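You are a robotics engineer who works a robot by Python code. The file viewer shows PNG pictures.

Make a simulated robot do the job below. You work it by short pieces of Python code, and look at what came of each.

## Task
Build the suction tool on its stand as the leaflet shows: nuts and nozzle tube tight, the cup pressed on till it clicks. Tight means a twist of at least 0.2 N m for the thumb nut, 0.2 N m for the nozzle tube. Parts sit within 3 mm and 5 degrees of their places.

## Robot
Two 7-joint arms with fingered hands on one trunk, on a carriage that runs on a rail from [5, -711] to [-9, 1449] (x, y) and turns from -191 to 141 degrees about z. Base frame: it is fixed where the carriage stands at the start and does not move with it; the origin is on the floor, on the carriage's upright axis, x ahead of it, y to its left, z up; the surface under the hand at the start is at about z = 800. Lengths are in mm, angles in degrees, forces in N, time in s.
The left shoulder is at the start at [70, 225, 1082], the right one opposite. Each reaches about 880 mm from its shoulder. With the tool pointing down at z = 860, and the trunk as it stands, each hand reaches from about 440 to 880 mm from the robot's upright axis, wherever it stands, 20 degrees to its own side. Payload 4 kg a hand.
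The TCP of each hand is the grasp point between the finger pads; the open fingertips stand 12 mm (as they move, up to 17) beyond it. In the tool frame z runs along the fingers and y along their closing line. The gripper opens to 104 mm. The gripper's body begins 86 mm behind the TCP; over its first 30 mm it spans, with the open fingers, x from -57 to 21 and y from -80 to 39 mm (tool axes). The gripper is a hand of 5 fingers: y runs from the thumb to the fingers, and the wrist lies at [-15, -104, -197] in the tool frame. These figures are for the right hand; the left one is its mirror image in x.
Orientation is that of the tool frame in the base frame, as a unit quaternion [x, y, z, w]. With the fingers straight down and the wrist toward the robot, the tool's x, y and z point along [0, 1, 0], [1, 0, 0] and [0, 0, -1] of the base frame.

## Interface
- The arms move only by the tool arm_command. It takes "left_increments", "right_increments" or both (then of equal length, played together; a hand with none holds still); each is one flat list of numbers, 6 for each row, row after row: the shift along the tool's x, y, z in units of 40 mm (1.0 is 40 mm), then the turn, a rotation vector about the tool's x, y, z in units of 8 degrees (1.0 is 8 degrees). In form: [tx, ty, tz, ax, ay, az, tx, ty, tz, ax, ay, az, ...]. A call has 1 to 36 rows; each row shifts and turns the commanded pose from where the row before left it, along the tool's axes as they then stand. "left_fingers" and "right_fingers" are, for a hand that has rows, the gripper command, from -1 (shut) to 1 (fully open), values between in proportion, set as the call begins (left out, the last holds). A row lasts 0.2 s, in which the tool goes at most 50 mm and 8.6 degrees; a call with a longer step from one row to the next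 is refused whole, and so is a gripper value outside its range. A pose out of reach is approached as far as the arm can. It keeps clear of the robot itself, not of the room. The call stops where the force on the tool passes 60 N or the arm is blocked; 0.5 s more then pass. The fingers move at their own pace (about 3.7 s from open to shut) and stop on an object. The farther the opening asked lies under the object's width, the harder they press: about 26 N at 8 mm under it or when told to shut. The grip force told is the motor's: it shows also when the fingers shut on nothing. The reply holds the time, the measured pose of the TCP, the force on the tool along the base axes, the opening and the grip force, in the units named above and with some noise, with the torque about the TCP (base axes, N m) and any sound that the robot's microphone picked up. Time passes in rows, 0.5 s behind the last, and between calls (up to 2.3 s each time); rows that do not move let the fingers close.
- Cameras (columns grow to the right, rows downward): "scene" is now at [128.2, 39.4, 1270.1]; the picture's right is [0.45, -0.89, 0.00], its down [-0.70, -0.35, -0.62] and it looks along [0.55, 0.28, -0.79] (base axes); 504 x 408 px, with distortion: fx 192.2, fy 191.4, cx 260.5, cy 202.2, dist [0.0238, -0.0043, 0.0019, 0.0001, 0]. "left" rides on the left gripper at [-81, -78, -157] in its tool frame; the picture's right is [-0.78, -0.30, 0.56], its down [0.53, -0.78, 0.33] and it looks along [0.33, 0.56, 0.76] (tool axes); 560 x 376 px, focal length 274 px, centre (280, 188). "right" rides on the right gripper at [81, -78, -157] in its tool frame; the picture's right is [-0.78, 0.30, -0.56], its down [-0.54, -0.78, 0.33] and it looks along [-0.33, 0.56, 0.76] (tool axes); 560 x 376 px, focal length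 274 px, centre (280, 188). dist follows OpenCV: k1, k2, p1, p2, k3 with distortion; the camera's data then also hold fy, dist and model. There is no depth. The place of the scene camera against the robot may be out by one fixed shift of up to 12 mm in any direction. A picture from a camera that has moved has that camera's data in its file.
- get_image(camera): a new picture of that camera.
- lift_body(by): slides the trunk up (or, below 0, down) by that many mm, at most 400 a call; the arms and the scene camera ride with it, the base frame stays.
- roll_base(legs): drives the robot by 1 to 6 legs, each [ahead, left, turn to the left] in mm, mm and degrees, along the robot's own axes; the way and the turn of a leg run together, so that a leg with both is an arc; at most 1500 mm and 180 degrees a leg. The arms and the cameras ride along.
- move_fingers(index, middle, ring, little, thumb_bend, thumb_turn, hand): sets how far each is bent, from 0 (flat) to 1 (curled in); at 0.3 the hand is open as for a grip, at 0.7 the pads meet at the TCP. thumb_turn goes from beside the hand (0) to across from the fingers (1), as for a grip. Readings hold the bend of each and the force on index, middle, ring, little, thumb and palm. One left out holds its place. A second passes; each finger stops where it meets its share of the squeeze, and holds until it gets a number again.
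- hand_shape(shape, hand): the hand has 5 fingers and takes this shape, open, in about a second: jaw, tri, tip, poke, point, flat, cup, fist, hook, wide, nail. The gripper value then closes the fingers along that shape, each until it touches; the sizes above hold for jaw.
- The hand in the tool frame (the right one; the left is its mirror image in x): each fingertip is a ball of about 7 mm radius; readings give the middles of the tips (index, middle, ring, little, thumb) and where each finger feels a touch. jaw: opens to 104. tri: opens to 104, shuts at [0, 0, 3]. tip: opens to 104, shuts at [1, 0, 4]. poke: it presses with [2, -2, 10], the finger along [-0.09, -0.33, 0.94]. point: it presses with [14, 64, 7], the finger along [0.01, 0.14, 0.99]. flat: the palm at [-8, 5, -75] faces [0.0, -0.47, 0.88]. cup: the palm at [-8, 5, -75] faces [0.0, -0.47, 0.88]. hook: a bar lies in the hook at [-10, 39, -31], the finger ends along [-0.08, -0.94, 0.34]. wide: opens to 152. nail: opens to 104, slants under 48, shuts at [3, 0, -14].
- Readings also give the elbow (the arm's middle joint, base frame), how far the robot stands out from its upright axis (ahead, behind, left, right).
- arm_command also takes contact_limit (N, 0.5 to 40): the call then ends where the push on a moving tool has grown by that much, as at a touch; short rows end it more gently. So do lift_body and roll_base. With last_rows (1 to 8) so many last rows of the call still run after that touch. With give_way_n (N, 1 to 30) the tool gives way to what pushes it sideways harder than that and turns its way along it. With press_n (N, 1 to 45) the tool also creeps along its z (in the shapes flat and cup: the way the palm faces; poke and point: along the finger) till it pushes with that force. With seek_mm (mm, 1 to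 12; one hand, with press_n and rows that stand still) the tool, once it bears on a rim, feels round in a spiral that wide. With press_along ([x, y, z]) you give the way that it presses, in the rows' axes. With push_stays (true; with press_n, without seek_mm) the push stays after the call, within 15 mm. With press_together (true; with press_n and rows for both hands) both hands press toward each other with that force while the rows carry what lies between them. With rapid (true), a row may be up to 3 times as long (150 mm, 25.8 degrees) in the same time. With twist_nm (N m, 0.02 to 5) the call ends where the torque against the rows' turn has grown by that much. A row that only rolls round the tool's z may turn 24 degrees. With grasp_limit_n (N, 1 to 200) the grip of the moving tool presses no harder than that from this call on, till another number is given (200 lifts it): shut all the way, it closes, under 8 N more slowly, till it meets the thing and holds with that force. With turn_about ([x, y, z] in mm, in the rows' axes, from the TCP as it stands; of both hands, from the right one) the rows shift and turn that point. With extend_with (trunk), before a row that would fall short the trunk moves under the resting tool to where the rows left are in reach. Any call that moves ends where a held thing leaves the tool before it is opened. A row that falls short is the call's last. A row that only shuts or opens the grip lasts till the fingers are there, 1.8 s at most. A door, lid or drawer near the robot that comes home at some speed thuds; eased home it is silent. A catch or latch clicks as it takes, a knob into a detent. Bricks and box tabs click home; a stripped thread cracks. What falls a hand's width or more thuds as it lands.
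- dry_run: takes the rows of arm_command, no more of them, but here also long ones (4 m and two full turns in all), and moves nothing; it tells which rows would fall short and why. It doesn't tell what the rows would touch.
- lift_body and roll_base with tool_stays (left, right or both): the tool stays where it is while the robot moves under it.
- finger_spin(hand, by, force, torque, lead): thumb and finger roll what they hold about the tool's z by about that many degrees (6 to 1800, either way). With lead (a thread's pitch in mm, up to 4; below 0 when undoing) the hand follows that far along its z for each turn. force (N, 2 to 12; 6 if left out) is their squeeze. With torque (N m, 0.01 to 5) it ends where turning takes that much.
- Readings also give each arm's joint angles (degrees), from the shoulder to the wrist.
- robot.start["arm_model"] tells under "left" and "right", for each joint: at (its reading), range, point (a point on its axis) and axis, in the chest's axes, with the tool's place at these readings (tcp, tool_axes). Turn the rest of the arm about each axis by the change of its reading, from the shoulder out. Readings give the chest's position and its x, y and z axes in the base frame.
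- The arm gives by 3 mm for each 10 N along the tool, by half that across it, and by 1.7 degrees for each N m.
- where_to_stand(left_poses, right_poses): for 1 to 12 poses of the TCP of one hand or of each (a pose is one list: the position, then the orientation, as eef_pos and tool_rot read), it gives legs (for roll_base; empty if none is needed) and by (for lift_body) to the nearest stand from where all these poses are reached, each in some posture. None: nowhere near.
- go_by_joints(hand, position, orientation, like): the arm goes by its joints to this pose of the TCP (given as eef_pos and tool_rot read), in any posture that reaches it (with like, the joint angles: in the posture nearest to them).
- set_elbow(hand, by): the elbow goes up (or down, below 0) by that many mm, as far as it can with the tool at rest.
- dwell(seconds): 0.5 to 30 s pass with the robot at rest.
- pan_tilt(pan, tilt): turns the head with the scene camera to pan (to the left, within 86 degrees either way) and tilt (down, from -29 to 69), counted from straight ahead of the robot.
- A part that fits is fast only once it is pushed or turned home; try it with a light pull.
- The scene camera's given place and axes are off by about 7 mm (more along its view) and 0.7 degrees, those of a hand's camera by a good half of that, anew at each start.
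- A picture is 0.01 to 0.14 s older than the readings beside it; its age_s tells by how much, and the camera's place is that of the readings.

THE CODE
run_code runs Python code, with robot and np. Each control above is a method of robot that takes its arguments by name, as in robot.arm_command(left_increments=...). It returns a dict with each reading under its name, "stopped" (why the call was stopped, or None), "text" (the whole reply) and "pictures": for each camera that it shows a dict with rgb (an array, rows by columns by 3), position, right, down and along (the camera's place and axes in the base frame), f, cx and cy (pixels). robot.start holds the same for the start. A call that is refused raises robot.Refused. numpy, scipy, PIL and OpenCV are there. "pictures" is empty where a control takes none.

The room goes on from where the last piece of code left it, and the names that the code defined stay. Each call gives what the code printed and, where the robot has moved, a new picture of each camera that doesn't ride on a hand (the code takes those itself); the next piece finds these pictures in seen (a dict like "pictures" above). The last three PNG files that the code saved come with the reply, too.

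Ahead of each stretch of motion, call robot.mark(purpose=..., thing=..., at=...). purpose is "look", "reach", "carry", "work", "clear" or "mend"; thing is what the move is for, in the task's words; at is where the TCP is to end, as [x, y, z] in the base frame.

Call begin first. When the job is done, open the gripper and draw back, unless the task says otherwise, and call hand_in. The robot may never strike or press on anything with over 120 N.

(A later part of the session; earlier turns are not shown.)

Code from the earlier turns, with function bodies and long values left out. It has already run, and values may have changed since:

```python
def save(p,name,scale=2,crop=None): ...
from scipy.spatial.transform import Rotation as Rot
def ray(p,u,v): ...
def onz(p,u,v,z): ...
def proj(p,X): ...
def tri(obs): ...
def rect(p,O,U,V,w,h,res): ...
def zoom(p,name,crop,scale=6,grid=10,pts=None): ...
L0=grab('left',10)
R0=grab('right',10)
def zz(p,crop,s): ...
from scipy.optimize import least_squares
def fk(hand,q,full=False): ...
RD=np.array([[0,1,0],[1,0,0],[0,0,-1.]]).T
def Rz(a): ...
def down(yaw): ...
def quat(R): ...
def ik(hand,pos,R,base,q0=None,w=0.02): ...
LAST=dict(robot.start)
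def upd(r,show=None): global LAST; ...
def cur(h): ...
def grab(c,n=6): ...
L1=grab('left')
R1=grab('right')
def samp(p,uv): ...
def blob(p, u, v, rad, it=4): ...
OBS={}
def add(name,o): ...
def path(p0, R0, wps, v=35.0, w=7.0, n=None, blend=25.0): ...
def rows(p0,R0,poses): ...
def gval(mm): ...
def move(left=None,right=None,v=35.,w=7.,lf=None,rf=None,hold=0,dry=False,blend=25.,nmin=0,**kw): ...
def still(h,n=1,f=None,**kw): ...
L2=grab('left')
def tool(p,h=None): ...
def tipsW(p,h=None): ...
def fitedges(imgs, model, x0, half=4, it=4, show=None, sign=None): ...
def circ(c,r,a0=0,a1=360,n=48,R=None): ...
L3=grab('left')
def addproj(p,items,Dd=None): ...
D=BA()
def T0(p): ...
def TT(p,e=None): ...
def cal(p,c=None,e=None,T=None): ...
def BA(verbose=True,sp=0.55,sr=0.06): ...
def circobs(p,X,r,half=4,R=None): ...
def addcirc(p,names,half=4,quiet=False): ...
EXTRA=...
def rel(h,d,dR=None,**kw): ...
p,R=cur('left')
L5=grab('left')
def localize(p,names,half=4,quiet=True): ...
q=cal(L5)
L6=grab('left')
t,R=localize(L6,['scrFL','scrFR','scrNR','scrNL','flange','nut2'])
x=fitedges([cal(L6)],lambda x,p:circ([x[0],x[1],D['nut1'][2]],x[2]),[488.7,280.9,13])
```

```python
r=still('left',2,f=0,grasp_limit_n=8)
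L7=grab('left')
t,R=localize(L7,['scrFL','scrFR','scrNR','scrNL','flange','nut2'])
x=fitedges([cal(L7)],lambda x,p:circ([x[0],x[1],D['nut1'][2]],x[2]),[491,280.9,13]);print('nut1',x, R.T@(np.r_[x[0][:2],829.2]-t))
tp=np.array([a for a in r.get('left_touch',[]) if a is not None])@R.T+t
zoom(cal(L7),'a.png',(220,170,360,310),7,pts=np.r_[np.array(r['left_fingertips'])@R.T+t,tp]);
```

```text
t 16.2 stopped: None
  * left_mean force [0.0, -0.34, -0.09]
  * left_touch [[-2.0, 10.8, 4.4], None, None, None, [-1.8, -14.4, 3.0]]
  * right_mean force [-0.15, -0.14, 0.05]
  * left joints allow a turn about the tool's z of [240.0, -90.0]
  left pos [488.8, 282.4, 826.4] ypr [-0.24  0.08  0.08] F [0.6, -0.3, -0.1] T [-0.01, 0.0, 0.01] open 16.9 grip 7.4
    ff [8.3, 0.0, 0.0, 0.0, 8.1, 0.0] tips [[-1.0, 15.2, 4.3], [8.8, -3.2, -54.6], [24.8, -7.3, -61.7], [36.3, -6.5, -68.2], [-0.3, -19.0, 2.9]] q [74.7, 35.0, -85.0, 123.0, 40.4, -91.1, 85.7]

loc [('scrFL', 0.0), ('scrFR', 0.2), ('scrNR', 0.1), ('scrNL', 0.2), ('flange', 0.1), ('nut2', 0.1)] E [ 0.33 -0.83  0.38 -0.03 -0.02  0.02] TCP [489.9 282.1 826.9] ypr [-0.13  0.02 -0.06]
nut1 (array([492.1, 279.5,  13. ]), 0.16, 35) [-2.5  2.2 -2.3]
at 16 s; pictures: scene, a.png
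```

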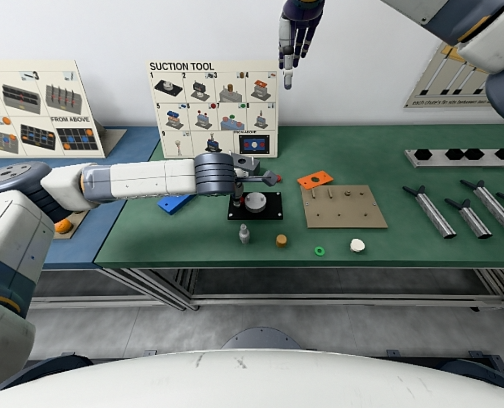

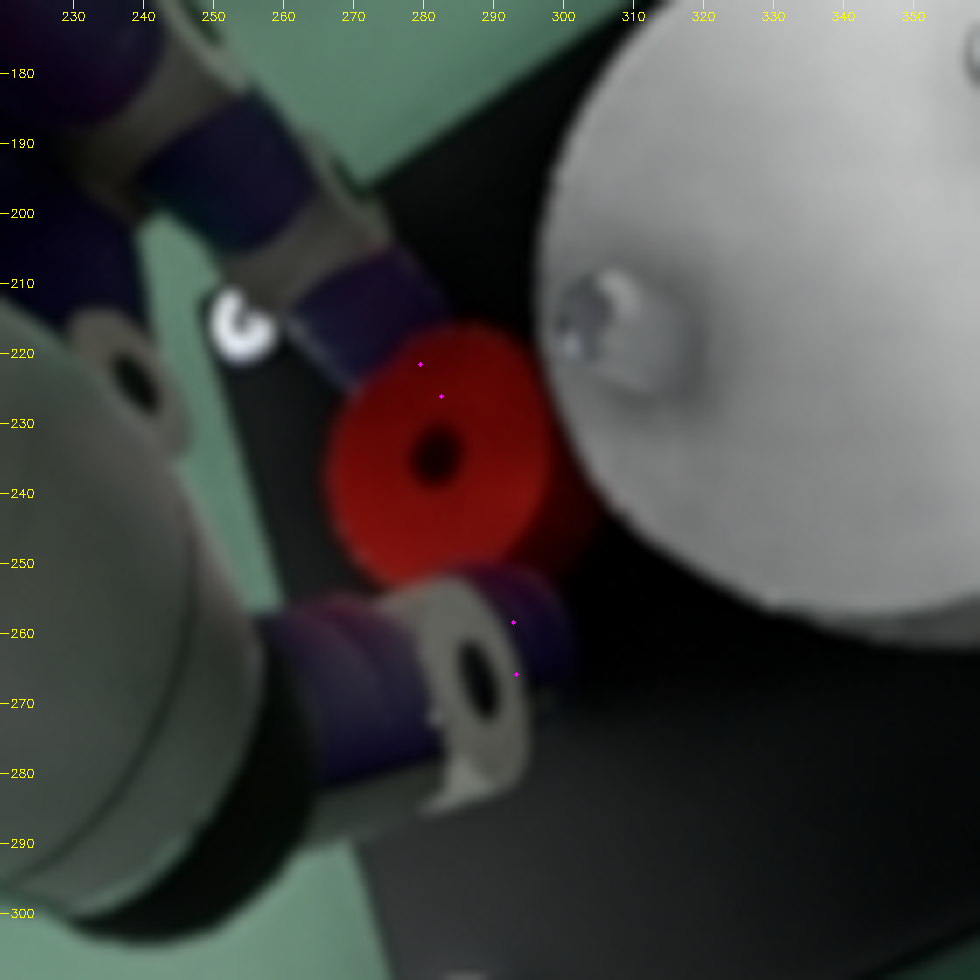

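```python
uvN=proj(cal(L7),np.r_[x[0][:2],D['nut1'][2]])
def c_nut(Dd,c):
    q=cal(L7,c['left']); t,R=TT(L7); X=R.T@(onz(q,*uvN,Dd['nut1'][2])-t)
    return np.array([X[0]+2.2,X[1]+1.8,(Dd['nut1'][2]-828.3)*.5])/.6
EXTRA=[EXTRA[0],c_nut]
D.update(BA())
def rectedges(c,R,L,W,n=14,m=6,sides='abcd'):
    # L along local y, W along local x
    P=[];T=[]
    for s in sides:
        if s in 'ab':
            y=np.linspace(-L/2+m,L/2-m,2*n); P.append(np.c_[0*y+(W/2 if s=='a' else -W/2),y,0*y]); T.append(np.tile([0,1,0.],(2*n,1)))
        else:
            xx=np.linspace(-W/2+m,W/2-m,n); P.append(np.c_[xx,0*xx+(L/2 if s=='c' else -L/2),0*xx]); T.append(np.tile([1,0,0.],(n,1)))
    return np.concatenate(P)@R.T+c,np.concatenate(T)@R.T
def cat(*a): return np.concatenate([x[0] for x in a]),np.concatenate([x[1] for x in a])
def mb(x,p):
    R=Rz(x[3]); c=x[:3]
    parts=[rectedges(c,R,x[4],x[5]),circ(c,x[6])]
    if p['cam']=='left': parts.append(rectedges(c-[0,0,x[7]],R,x[4],x[5],sides='b' if p['raw'] is L0 else 'bd'))
    return cat(*parts)
xb=fitedges([cal(p) for p in (L0,L2,L3,R1)],mb,[*D['bodyhole'],-23,110,54,13,48],half=3,it=5);print('body',np.array2string(xb[0],precision=2),xb[1:])
cc=(D['covH1']+D['covH2'])/2
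def mc(x,p):
    R=Rz(x[3]); c=x[:3]
    return cat(rectedges(c,R,x[4],x[5]),rectedges(c-[0,0,x[6]],R,x[4],x[5],sides='b'))
xc=fitedges([cal(p) for p in (L0,L1)],lambda x,p:mc(np.r_[x[:2],cc[2],x[2:]],p),[*cc[:2],54.4,110,54,16],half=2,it=4);print('cover',cc,xc)
def mg(x,p):
    R=Rot.from_euler('ZYX',x[3:6],degrees=True).as_matrix(); c=x[:3]
    return cat(rectedges(c,R,x[6],x[7]),circ(c,x[8],R=R),circ(c+R@[0,x[9],0],x[10],R=R,n=16),circ(c-R@[0,x[9],0],x[10],R=R,n=16))
xg=fitedges([cal(p) for p in (R0,R1)],mg,[*(D['gasH1']+[18.6,-36.5,-1]),27,0,0,110,54,14.5,41,3.5],half=3,it=5);print('gasket',xg)
zoom(cal(L3),'a.png',(150,20,330,150),6,pts=mb(xb[0],cal(L3))[0])
zoom(cal(L3),'b.png',(280,130,410,255),8,pts=np.concatenate([circ(D['flange']+[0,s*20,z],4,n=12)[0] for s in(-1,1) for z in (0,10)]))
zoom(cal(L2),'c.png',(430,0,560,110),8,pts=mg(xg[0],None)[0]);
```

```text
left [1.18 3.18 1.34 0.1  0.14 0.19] [0.81 0.85 1.21 0.17 0.1  0.13]
right [-0.02  1.33 -3.   -0.13 -0.08 -0.41] [1.56 1.61 1.62 0.21 0.21 0.18]
scene [-0. -0. -0.  0. -0.  0.] [ 8.   8.  10.   0.6  0.6  0.6]
E ['[ 0.03 -0.27  0.17 -0.02 -0.   -0.  ]', '[ 0.05  0.13 -0.05  0.01 -0.    0.01]', '[-0.03  0.42 -0.3   0.01 -0.01 -0.03]', '[ 0.13  0.02 -0.1   0.    0.   -0.01]', '[-0.07  0.69 -0.16  0.04  0.03 -0.04]', '[-0.78  0.14  0.02 -0.01  0.    0.02]', '[ 0.31 -0.55  0.18 -0.01 -0.01  0.02]', '[ 0.36 -0.54  0.23 -0.02 -0.02  0.01]', '[-0.31  0.07  0.02  0.    0.02  0.01]', '[ 0.19 -0.09 -0.   -0.01 -0.01 -0.  ]']
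scrFL [522.4 303.5 816.5] [0.8 0.7 1.2] [0.1, 0.1, 0.0, 0.1, 0.1, 0.1, 0.1, 0.0]
scrNL [442.4 303.1 816.6] [0.8 0.7 1.2] [0.1, 0.1, 0.1, 0.1, 0.0, 0.1, 0.2]
scrFR [522.9 163.6 816.5] [0.8 0.8 1.2] [0.1, 0.1, 0.1, 0.1, 0.2, 0.1, 0.1, 0.1, 0.1]
nut1 [472.1 281.9 828.9] [0.7 0.7 1.1] [0.1, 0.1, 0.0]
nut2 [590.3 163.5 818.8] [0.9 0.8 1.3] [0.0, 0.1, 0.0, 0.1, 0.1, 0.1, 0.0, 0.1, 0.0]
bodyhole [636.3 280.2 850.5] [0.8 0.8 1.3] [0.1, 0.0, 0.0, 0.0, 0.1, 0.1]
covH1 [542.  446.3 822.8] [1.  0.8 1.4] [0.0, 0.0]
covH2 [475.3 494.1 822.8] [1.  0.9 1.4] [0.1, 0.0, 0.1, 0.1]
gasH1 [569.5  71.9 813.1] [1.  1.  1.4] [0.0, 0.1, 0.0]
scrNR [443.  163.  816.5] [0.8 0.8 1.2] [0.1, 0.1, 0.1, 0.1, 0.0, 0.1]
lfCup [732.4 240.9 847.1] [1.  1.  1.4] [0.0, 0.0, 0.0, 0.0, 0.0]
flange [482.9 233.2 832.6] [0.8 0.7 1.3] [0.1, 0.1, 0.1, 0.1, 0.1, 0.1, 0.0, 0.0]
body [636.19 280.26 850.4  -22.54 110.38  56.83  12.94  46.46] (0.1, 581)
cover [508.6 470.2 822.8] (array([508.7, 469.9,  54.4, 110.7,  57.3,  16.2]), 0.1, 224)
gasket (array([588.5,  35.5, 810.8,  27.6,   5.2,   3.5, 110.9,  57. ,  13.9,  41.1,   3.2]), 0.1, 298)
at 16 s; pictures: a.png, b.png, c.png
```

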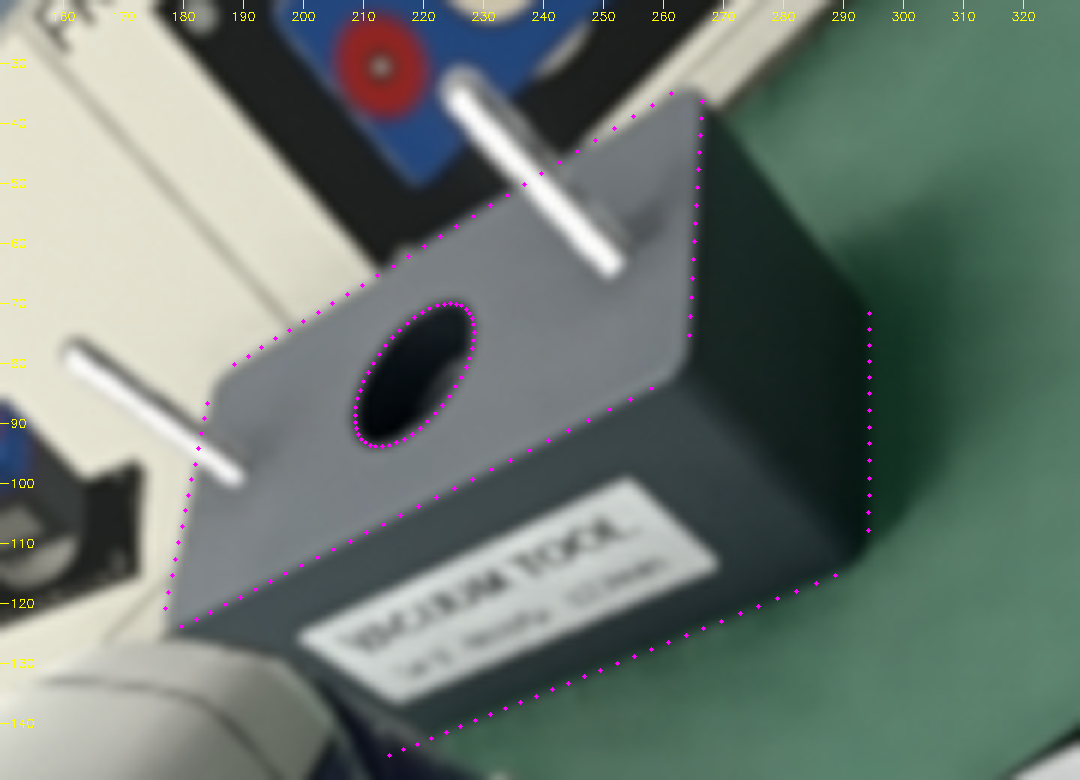

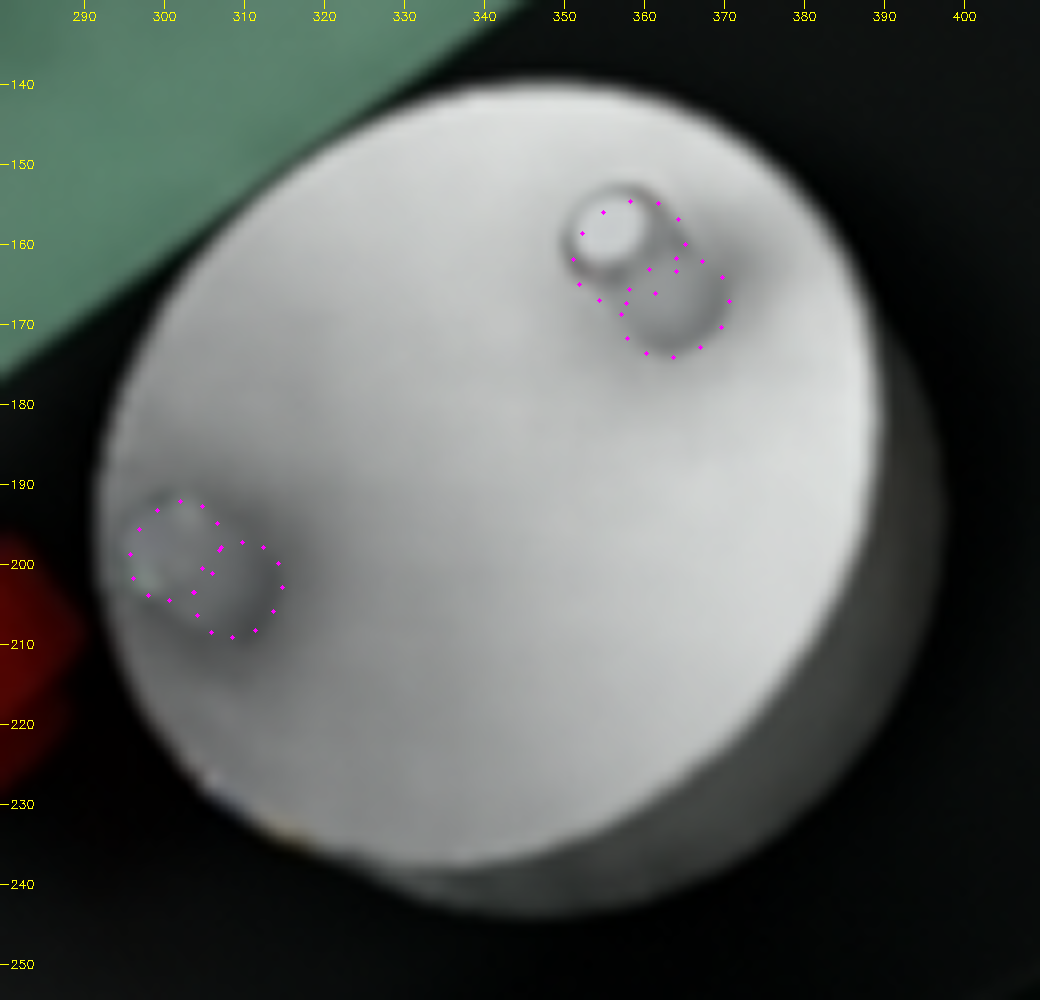

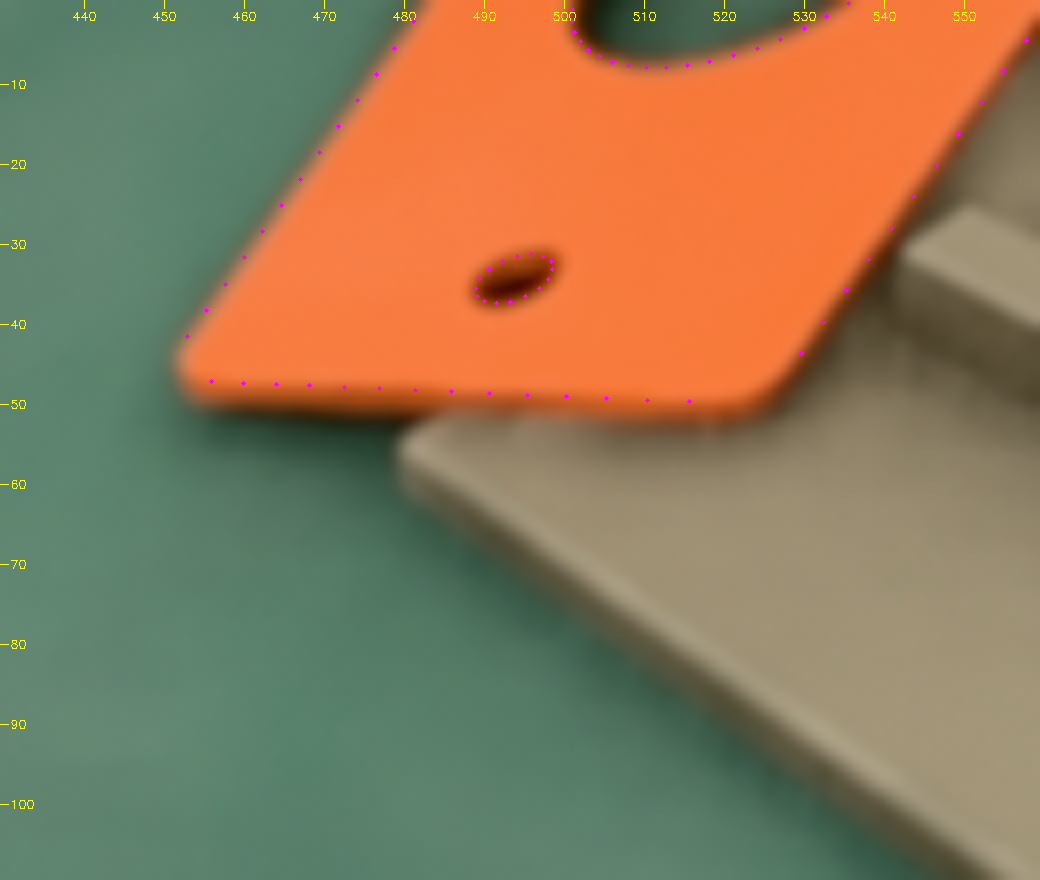

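```python
robot.mark(purpose='carry',thing='thumb nut (kept in hand for step 6)',at=[470,630,950])
r=rel('left',[0,3,32],v=10)
print(r['left_finger forces'])
p,R=cur('left')
lw=[(p+[0,25,65],down(0)),([470,630,950],down(0))]
rw=[([636,190,1040],down(-8)),([636,279,915],down(-22.5))]
move(left=lw,right=rw,dry=True)
robot.mark(purpose='reach',thing='body',at=[636,280,843])
upd(robot.hand_shape(shape='tri',hand='right'),'right')
r=move(left=lw,right=rw,rf=80)
R2=grab('right'); L8=grab('left')
save(R2,'a.png',2); zoom(L8,'b.png',(220,170,360,310),5);
```

```text
t 17.6 stopped: None
  * left_touch [[-1.1, 11.3, 3.4], None, None, None, [-2.1, -14.5, 3.5]]
  * left joints allow a turn about the tool's z of [240.0, -90.0]
  left pos [490.4, 284.6, 858.6] ypr [0.   0.   0.16] F [0.8, -0.4, 0.0] T [0.0, 0.03, 0.03] open 17.4 grip 8.1
    ff [8.0, 0.0, 0.1, 0.0, 7.8, 0.0] tips [[0.0, 14.7, 3.5], [9.1, -1.6, -58.3], [24.3, -5.4, -66.8], [36.7, -5.5, -70.3], [-0.3, -19.0, 2.9]] q [77.4, 35.1, -81.9, 123.9, 44.7, -94.1, 84.4]
[8.0, 0.0, 0.1, 0.0, 7.8, 0.0]
13 rows; every row is in reach
left fingertips at the last pose, as now bent (base frame): [[484.0, 631.0, 947.0], [467.0, 640.0, 1010.0], [464.0, 656.0, 1017.0], [463.0, 668.0, 1022.0], [450.0, 631.0, 948.0]]
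right fingertips at the last pose, as now bent (base frame): [[691.0, 263.0, 913.0], [685.0, 247.0, 912.0], [679.0, 231.0, 916.0], [671.0, 218.0, 935.0], [580.0, 302.0, 914.0]]
t 18.5 stopped: None
  * left_touch [[-1.6, 11.4, 4.2], None, None, None, [-1.9, -14.5, 3.4]]
  right pos [634.0, 159.3, 1103.1] ypr [-0.32  0.    0.  ] F [-0.3, -0.3, 0.6] T [0.02, -0.02, -0.01] open 102.4 grip 0.1
    ff [0.1, 0.1, 0.0, 0.0, 0.0, 0.1] tips [[8.6, 57.0, 2.7], [-9.3, 59.8, 4.3], [-26.4, -7.1, -50.4], [-36.5, -9.1, -56.9], [0.1, -60.2, 1.4]] q [108.8, 20.6, -80.0, 79.5, -107.3, 90.1, -122.6]
t 21.6 stopped: None
  * left_touch [[-1.6, 10.9, 3.9], None, None, None, [-2.2, -13.8, 2.9]]
  * left joints allow a turn about the tool's z of [190.0, -150.0]
  * right joints allow a turn about the tool's z of [40.0, -70.0]
  left pos [469.8, 632.4, 954.7] ypr [0. 0. 0.] F [-0.4, 0.2, -0.4] T [0.02, 0.01, 0.0] open 17.4 grip 7.6
    ff [8.1, 0.0, 0.0, 0.0, 7.8, 0.0] tips [[0.0, 14.7, 3.5], [9.1, -1.6, -58.3], [24.3, -5.4, -66.8], [36.7, -5.5, -70.3], [-0.3, -19.0, 2.9]] q [76.4, 92.3, -64.4, 119.7, 78.3, -67.7, 30.5]
  right pos [633.9, 280.0, 915.6] ypr [-22.27   0.19   0.13] F [-0.2, 0.2, 0.6] T [0.0, -0.01, 0.0] open 80.8 grip 0.0
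    ff [0.0, 0.1, 0.2, 0.1, 0.0, 0.0] tips [[8.3, 46.7, 4.2], [-9.1, 47.4, 3.8], [-24.8, -7.1, -55.2], [-36.3, -8.4, -62.3], [-0.3, -48.1, 3.0]] q [95.4, -0.6, -92.7, 70.2, -120.7, 90.9, -87.4]
at 22 s; pictures: scene, a.png, b.png
```

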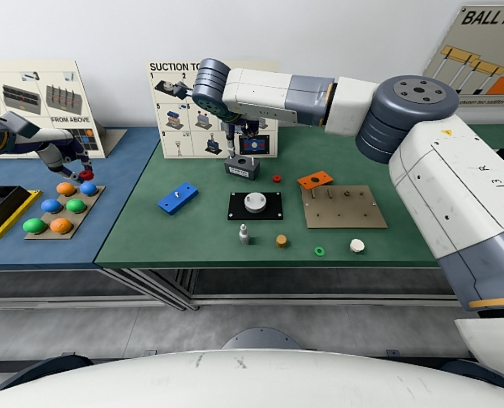

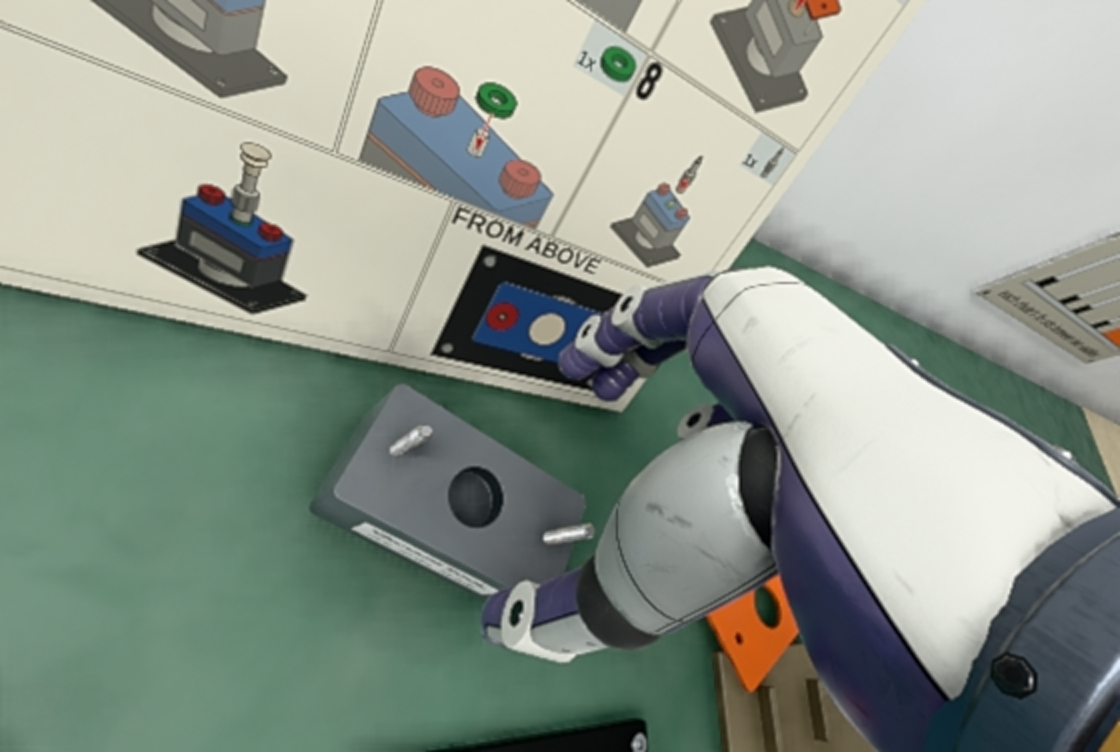

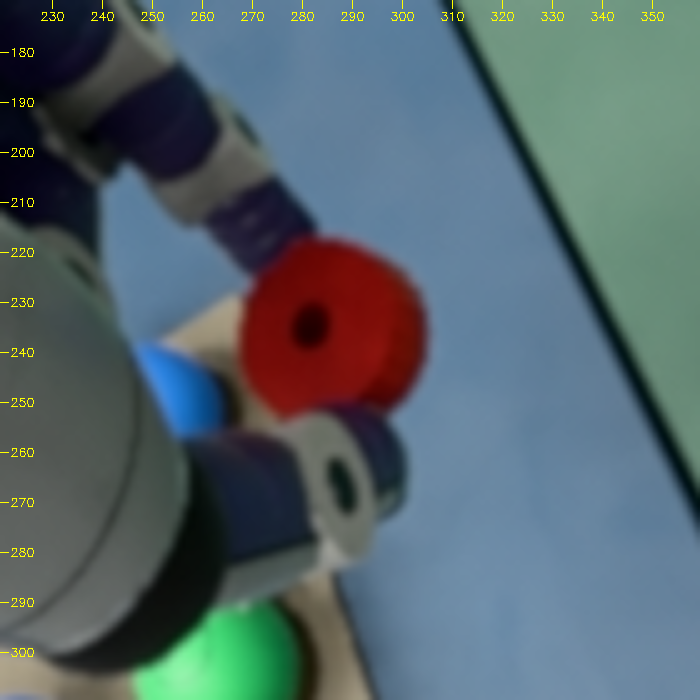

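```python
Rl=np.array([[0,1,0],[0.59,0,0.807],[0.807,0,-0.59]]).T
o=circobs(R2,D['lfCup'],10.5,R=Rl); print(o and o[1:]); add('lfCup',o[0])
addcirc(R2,['bodyhole','gasH1','scrFR'])
D.update(BA(False))
xb2=fitedges([cal(R2)],lambda x,p:mb(np.r_[x,110.4,56.8,13,46],p),xb[0][:4]);print(xb2,D['bodyhole'],TT(R2)[0])
zoom(R2,'a.png',(60,55,165,165),9)
zoom(cal(R2),'b.png',(150,140,400,340),5,pts=tipsW(R2));
```

```text
(array([-0.8,  0.2, 10. ]), 0.11, 36)
bodyhole [-0.1 -0.4 13.4] 0.1; gasH1 [0.5 0.  3. ] 0.1; scrFR -; 
left [1.19 3.39 1.22 0.17 0.13 0.23] [0.8  0.82 1.17 0.13 0.09 0.11]
right [-0.32  0.77 -2.83 -0.24 -0.03 -0.43] [1.22 1.17 1.29 0.18 0.13 0.12]
scene [ 0.  0. -0.  0.  0.  0.] [ 8.   8.  10.   0.6  0.6  0.6]
(array([636.2, 279.6, 849.9, -22.9]), 0.19, 122) [636.2 280.  850.8] [634.6 280.5 916.7]
at 22 s; pictures: a.png, b.png
```

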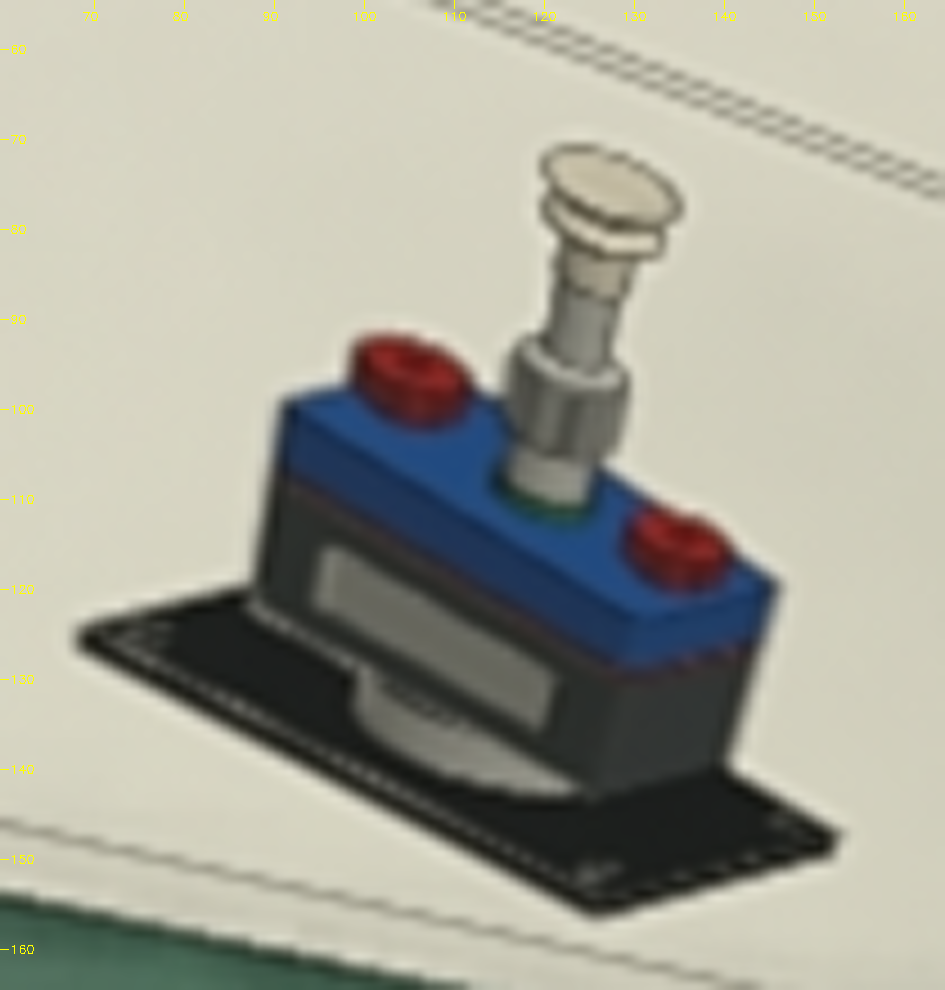

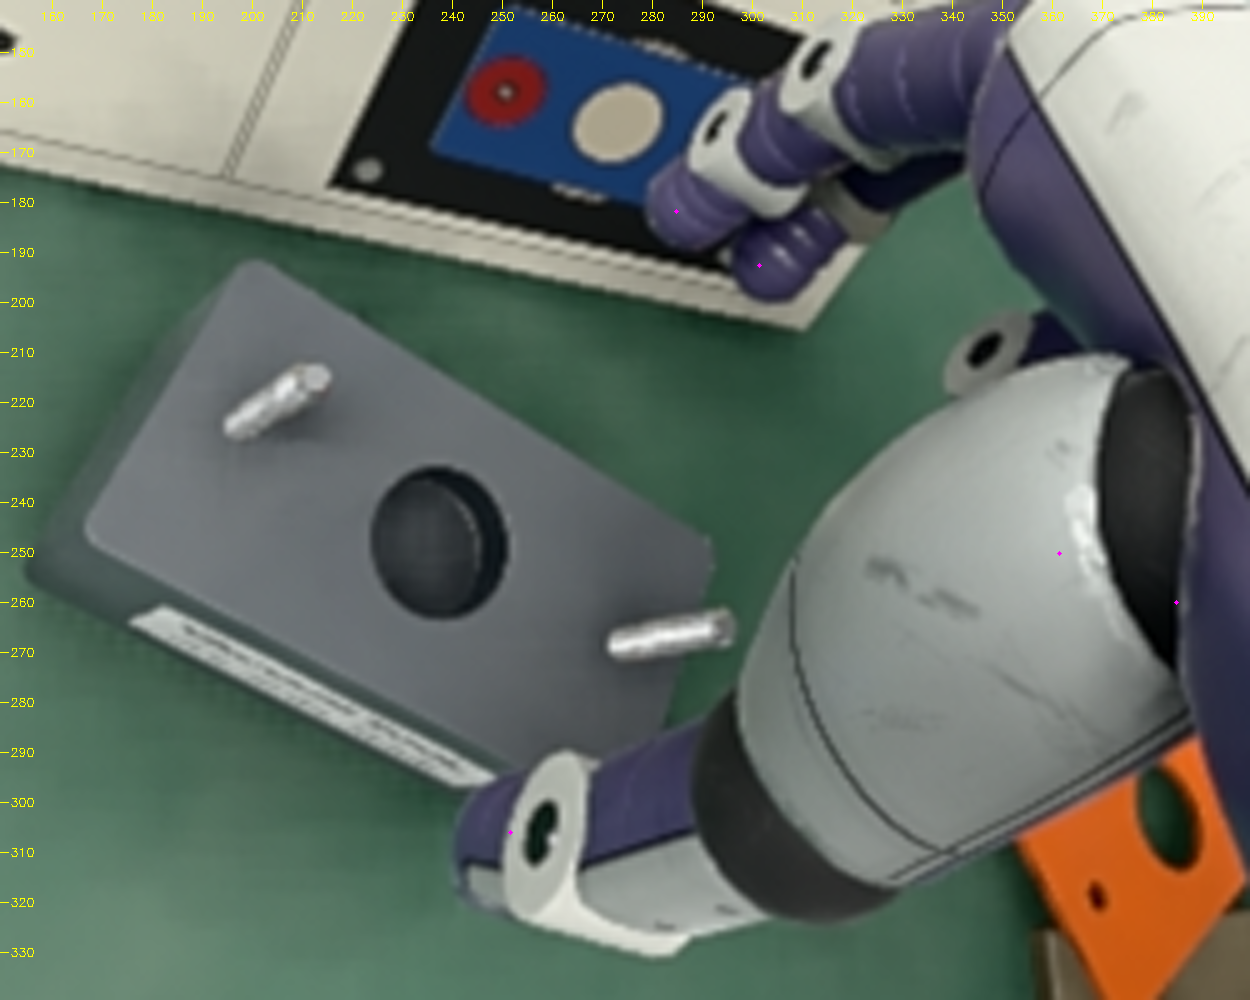

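```python
EST={}
_cur=cur
def cur(h):
    e=EST.get(h)
    if e is not None and e['r']['time_s']==LAST['time_s']: return TT(e)
    return _cur(h)
_grab=grab
def grab(c,n=6):
    p=_grab(c,n); EST[c]=p; return p
EST['right']=R2
r=move(right=[([636.2,280,840],down(-22.6))],v=22)
R3=grab('right')
def mbody(x,p,sides='abc'):
    R=Rot.from_euler('ZYX',x[3:6],degrees=True).as_matrix(); c=x[:3]
    return cat(rectedges(c,R,110.4,56.8,sides=sides),circ(c,13.2,R=R),rectedges(c-R@[0,0,46.4],R,110.4,56.8,sides='bc'))
xb3=fitedges([cal(R3)],mbody,np.r_[D['bodyhole'],-22.6,0,0]);t,R=TT(R3);print(xb3,R.T@(xb3[0][:3]-t))
zoom(cal(R3),'a.png',(150,130,400,340),5,pts=np.r_[tipsW(R3),mbody(xb3[0],None)[0]]);
```

```text
t 23.1 stopped: None
  * left_touch [[-1.3, 11.7, 3.9], None, None, None, [-1.2, -14.0, 3.2]]
  * right_touch [None, None, None, [-39.8, 2.7, -40.2], None]
  * right joints allow a turn about the tool's z of [40.0, -70.0]
  right pos [636.9, 278.2, 841.3] ypr [-22.59  -0.48  -0.32] F [1.0, 0.1, 3.5] T [-0.12, 0.07, 0.02] open 80.8 grip 0.1
    ff [0.1, 0.0, 0.0, 4.3, 0.1, 0.0] tips [[8.3, 46.7, 4.2], [-9.1, 47.4, 3.8], [-24.8, -7.1, -55.2], [-36.3, -8.4, -62.3], [-0.3, -48.1, 3.0]] q [88.7, -1.2, -96.7, 69.3, -126.3, 86.7, -83.8]
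(array([636.2, 278.8, 850.7, -22.8,   0.2,   0.1]), 0.2, 130) [ 0.1 -0.8 -9. ]
at 23 s; pictures: scene, a.png
```

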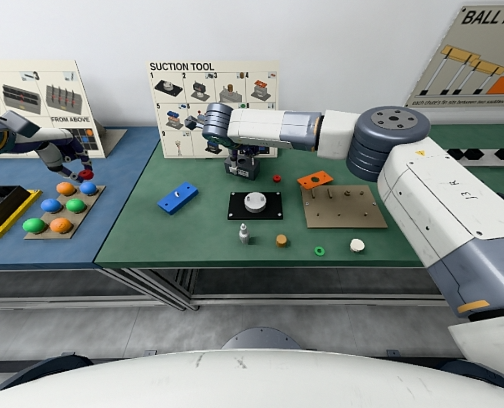

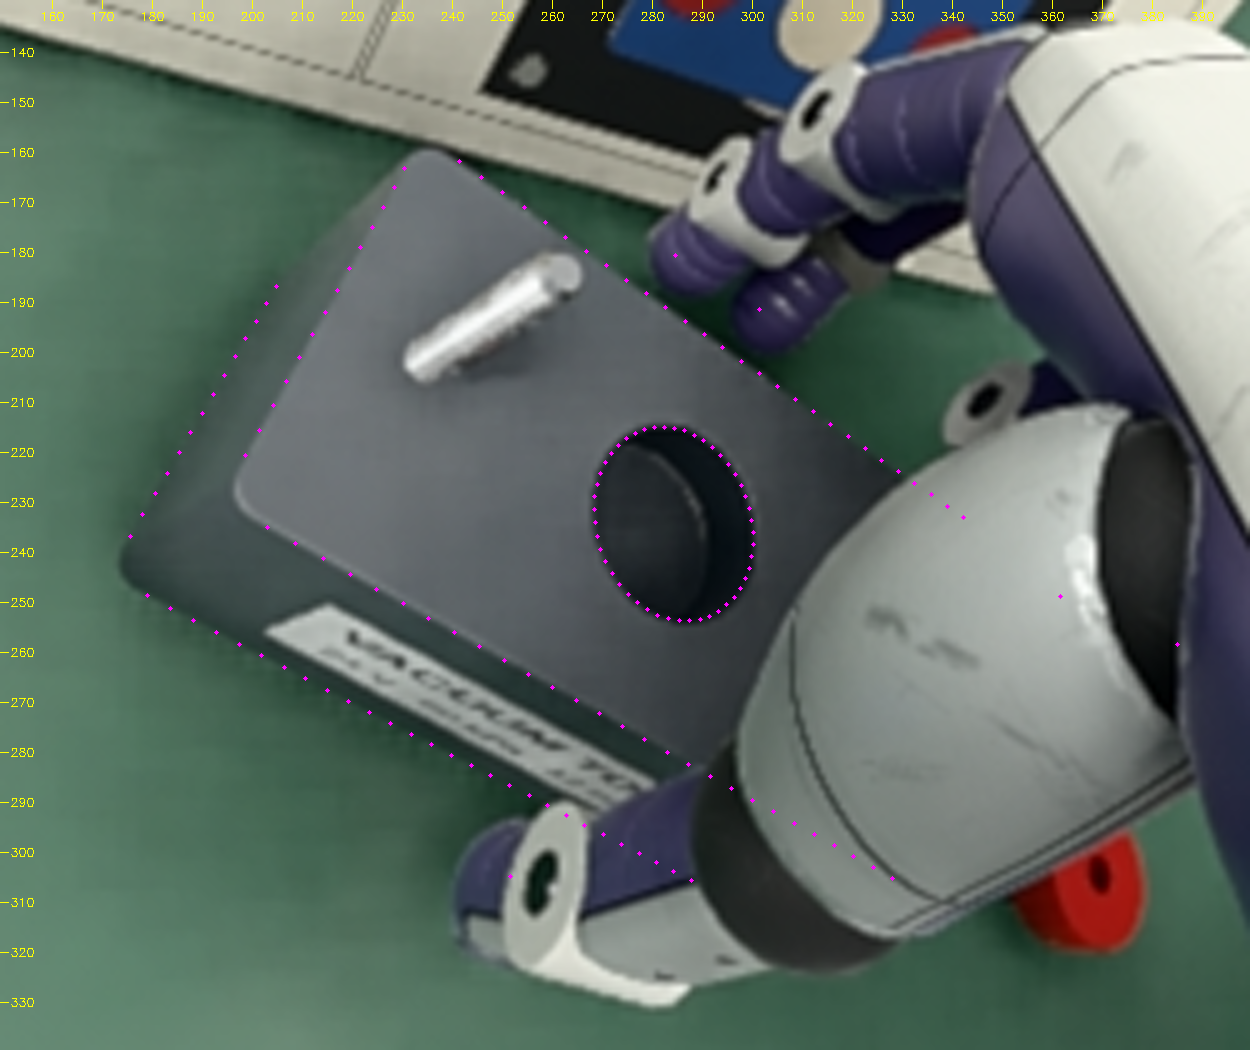

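```python
r=rel('right',[-0.3,0.3,3.0],rf=0,hold=5,grasp_limit_n=20)
R4=grab('right')
xb4=fitedges([cal(R4)],mbody,xb3[0]);t,R=TT(R4);print(xb4,R.T@(xb4[0][:3]-t))
zoom(cal(R4),'a.png',(150,130,400,340),4,pts=np.r_[tipsW(R4),mbody(xb4[0],None)[0]]);
```

```text
t 24.9 stopped: None
  * left_mean force [0.07, -0.14, -0.01]
  * left_touch [[-1.4, 10.7, 3.7], None, None, None, [-1.2, -14.3, 2.5]]
  * right_mean force [0.65, -0.36, 0.73]
  * right_touch [[7.4, 27.2, 3.4], [-9.4, 27.8, 3.8], None, None, [0.6, -28.5, 2.5]]
  * right joints allow a turn about the tool's z of [40.0, -70.0]
  right pos [636.3, 279.8, 840.5] ypr [-22.75  -0.29  -0.19] F [0.8, 0.5, -0.6] T [0.02, -0.03, 0.05] open 49.6 grip 20.2
    ff [8.9, 8.6, 0.0, 0.0, 17.1, 0.0] tips [[7.9, 32.2, 3.4], [-9.5, 32.3, 3.8], [-25.0, -7.3, -59.2], [-36.2, -7.9, -65.2], [0.3, -33.0, 3.0]] q [88.8, -1.2, -96.6, 69.6, -126.2, 86.8, -83.6]
(array([634.7, 279.5, 849.9, -22.8,   0.2,  -0. ]), 0.21, 125) [-0.2 -1.1 -8.7]
at 25 s; pictures: scene, a.png
```

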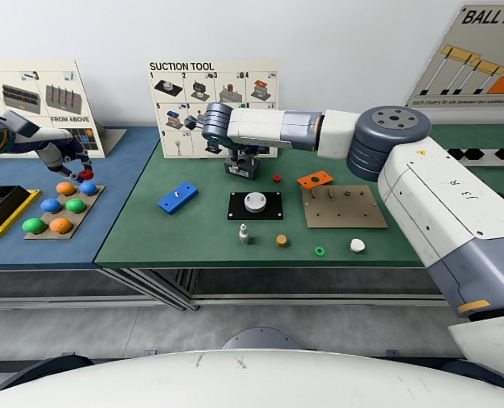

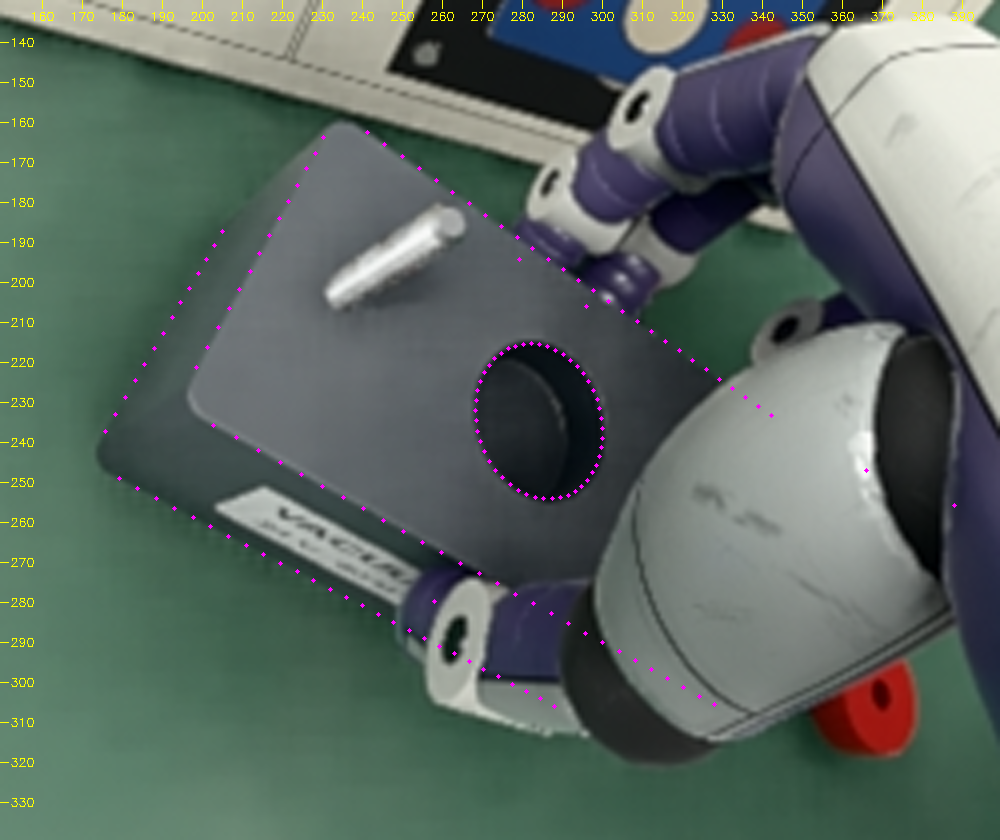

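```python
C0=(D['scrFL']+D['scrFR']+D['scrNL']+D['scrNR'])/4
v=(D['scrFL']+D['scrNL']-D['scrFR']-D['scrNR']); YAW=np.degrees(np.arctan2(-v[0],v[1])); print(C0,YAW,D['flange'])
robot.mark(purpose='carry',thing='body',at=[484,233,870])
p,R=cur('right')
r=move(right=[(p+[-5,0,62],R),([500,238,910],down(YAW)),([483.7,233.2,890],down(YAW))],v=25,w=5)
R5=grab('right')
t,R=localize(R5,['scrFL','scrNL'],quiet=False)
xb5=fitedges([cal(R5)],mbody,np.r_[t+R@[-.2,-1.1,-8.7],0,0,0]);print(xb5,R.T@(xb5[0][:3]-t))
zoom(cal(R5),'a.png',(100,100,400,376),4,pts=mbody(xb5[0],None)[0]);
```

```text
[482.7 233.3 816.6] 0.15559950733606476 [482.9 233.1 832.7]
t 27.5 stopped: None
  * left_touch [[-1.1, 11.4, 4.1], None, None, None, [-1.5, -14.6, 3.0]]
  * right_touch [[7.4, 26.9, 3.1], [-8.4, 27.8, 4.2], None, None, [-0.2, -28.9, 3.3]]
  * right joints allow a turn about the tool's z of [300.0, -70.0]
  right pos [484.1, 232.0, 890.5] ypr [ 0.16  0.08 -0.08] F [-0.2, -0.4, -4.6] T [-0.02, -0.01, 0.02] open 46.5 grip 20.1
    ff [9.5, 9.9, 0.0, 0.0, 19.4, 0.0] tips [[7.9, 32.2, 3.4], [-9.5, 32.3, 3.8], [-25.6, -5.1, -65.2], [-37.1, -5.3, -70.9], [0.3, -33.0, 3.0]] q [94.8, 18.7, -94.1, 115.5, -123.6, 90.4, -82.7]
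scrFL [ 0.2 -1.   4.8] 0.1; scrNL [-0.2 -1.   4.6] 0.1; 
loc [('scrFL', 0.2), ('scrNL', 0.2)] E [ 0.16  0.94 -0.33  0.    0.   -0.  ] TCP [484.5 232.6 890.5] ypr [ 0.15  0.14 -0.1 ]
(array([483.1, 232.3, 898.3,   0.2,   0.9,   0.6]), 0.18, 137) [-0.4 -1.3 -7.8]
at 28 s; pictures: scene, a.png
```

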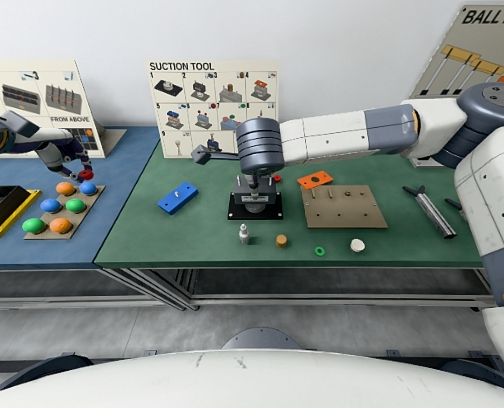

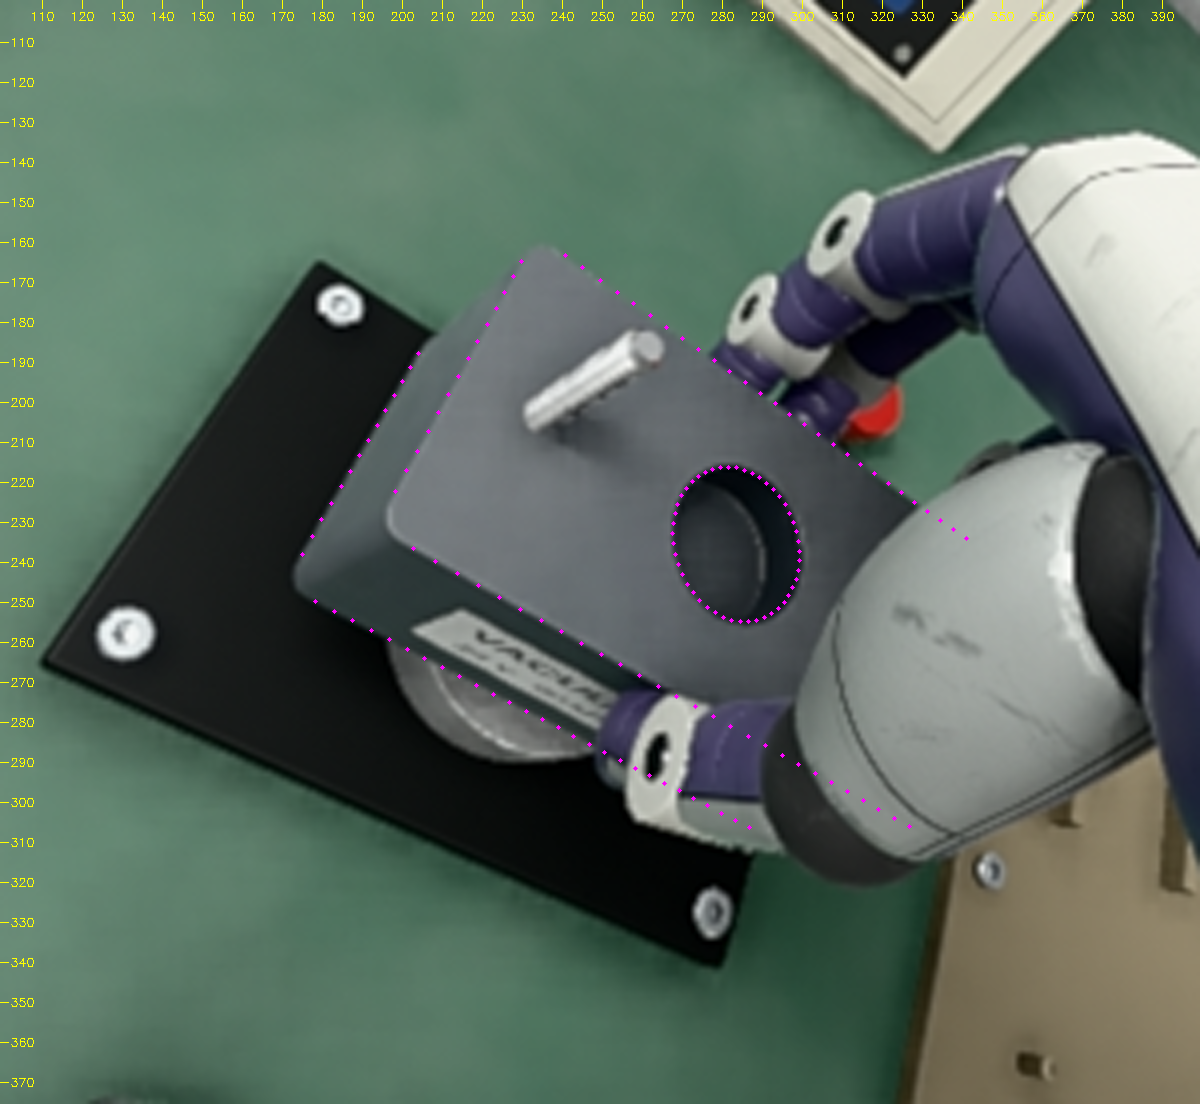

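```python
t,R=localize(R5,['scrFL','scrNL','scrNR'])
xb5=fitedges([cal(R5)],mbody,xb5[0]);
def eul(a): return Rot.from_euler('ZYX',a,degrees=True).as_matrix()
bot=xb5[0][:3]-eul(xb5[0][3:])@[0,0,46];print(xb5,bot)
CT=np.array([482.8,233.2])
robot.mark(purpose='carry',thing='body',at=[484.5,233,871])
r=rel('right',np.r_[(CT-bot[:2])*.7,-23],v=4,contact_limit=8)
R6=grab('right')
t,R=localize(R6,['scrFL','scrNL','scrNR'])
xb6=fitedges([cal(R6)],mbody,np.r_[t+R@[-.2,-1.1,-8.7],0,0,0]);print(xb6,R.T@(xb6[0][:3]-t))
zoom(cal(R6),'a.png',(100,100,400,376),3,pts=mbody(xb6[0],None)[0]);
```

```text
loc [('scrFL', 0.2), ('scrNL', 0.1), ('scrNR', 0.1)] E [ 0.23  0.96 -0.33 -0.    0.    0.01] TCP [484.5 232.6 890.5] ypr [ 0.16  0.14 -0.1 ]
(array([483.2, 232.3, 898.3,   0.2,   0.9,   0.6]), 0.19, 137) [482.5 232.7 852.3]
t 29.3 stopped: None
  * left_touch [[-1.0, 11.8, 4.1], None, None, None, [-1.4, -13.6, 3.3]]
  * right_touch [[8.6, 27.2, 4.0], [-8.8, 26.5, 4.5], None, None, [0.7, -28.8, 2.5]]
  * right joints allow a turn about the tool's z of [300.0, -70.0]
  right pos [484.0, 233.8, 870.9] ypr [ 0.16  0.   -0.16] F [-1.4, -2.1, 1.5] T [-0.01, -0.06, -0.07] open 46.5 grip 20.1
    ff [9.2, 9.8, 0.1, 0.1, 20.6, 0.1] tips [[7.8, 30.8, 4.4], [-9.5, 32.3, 3.8], [-25.6, -5.1, -65.2], [-37.1, -5.3, -70.9], [-0.2, -34.0, 2.8]] q [93.1, 18.3, -95.8, 115.1, -126.1, 89.3, -81.8]

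loc [('scrFL', 0.1), ('scrNL', 0.1), ('scrNR', 0.0)] E [ 0.75  1.35 -0.02  0.   -0.   -0.  ] TCP [485.2 234.  871.8] ypr [ 0.09 -0.01 -0.24]
(array([483.4, 233.2, 880. ,   0.3,   0.1,   0.4]), 0.2, 134) [-0.8 -1.8 -8.2]
at 29 s; pictures: scene, a.png
```

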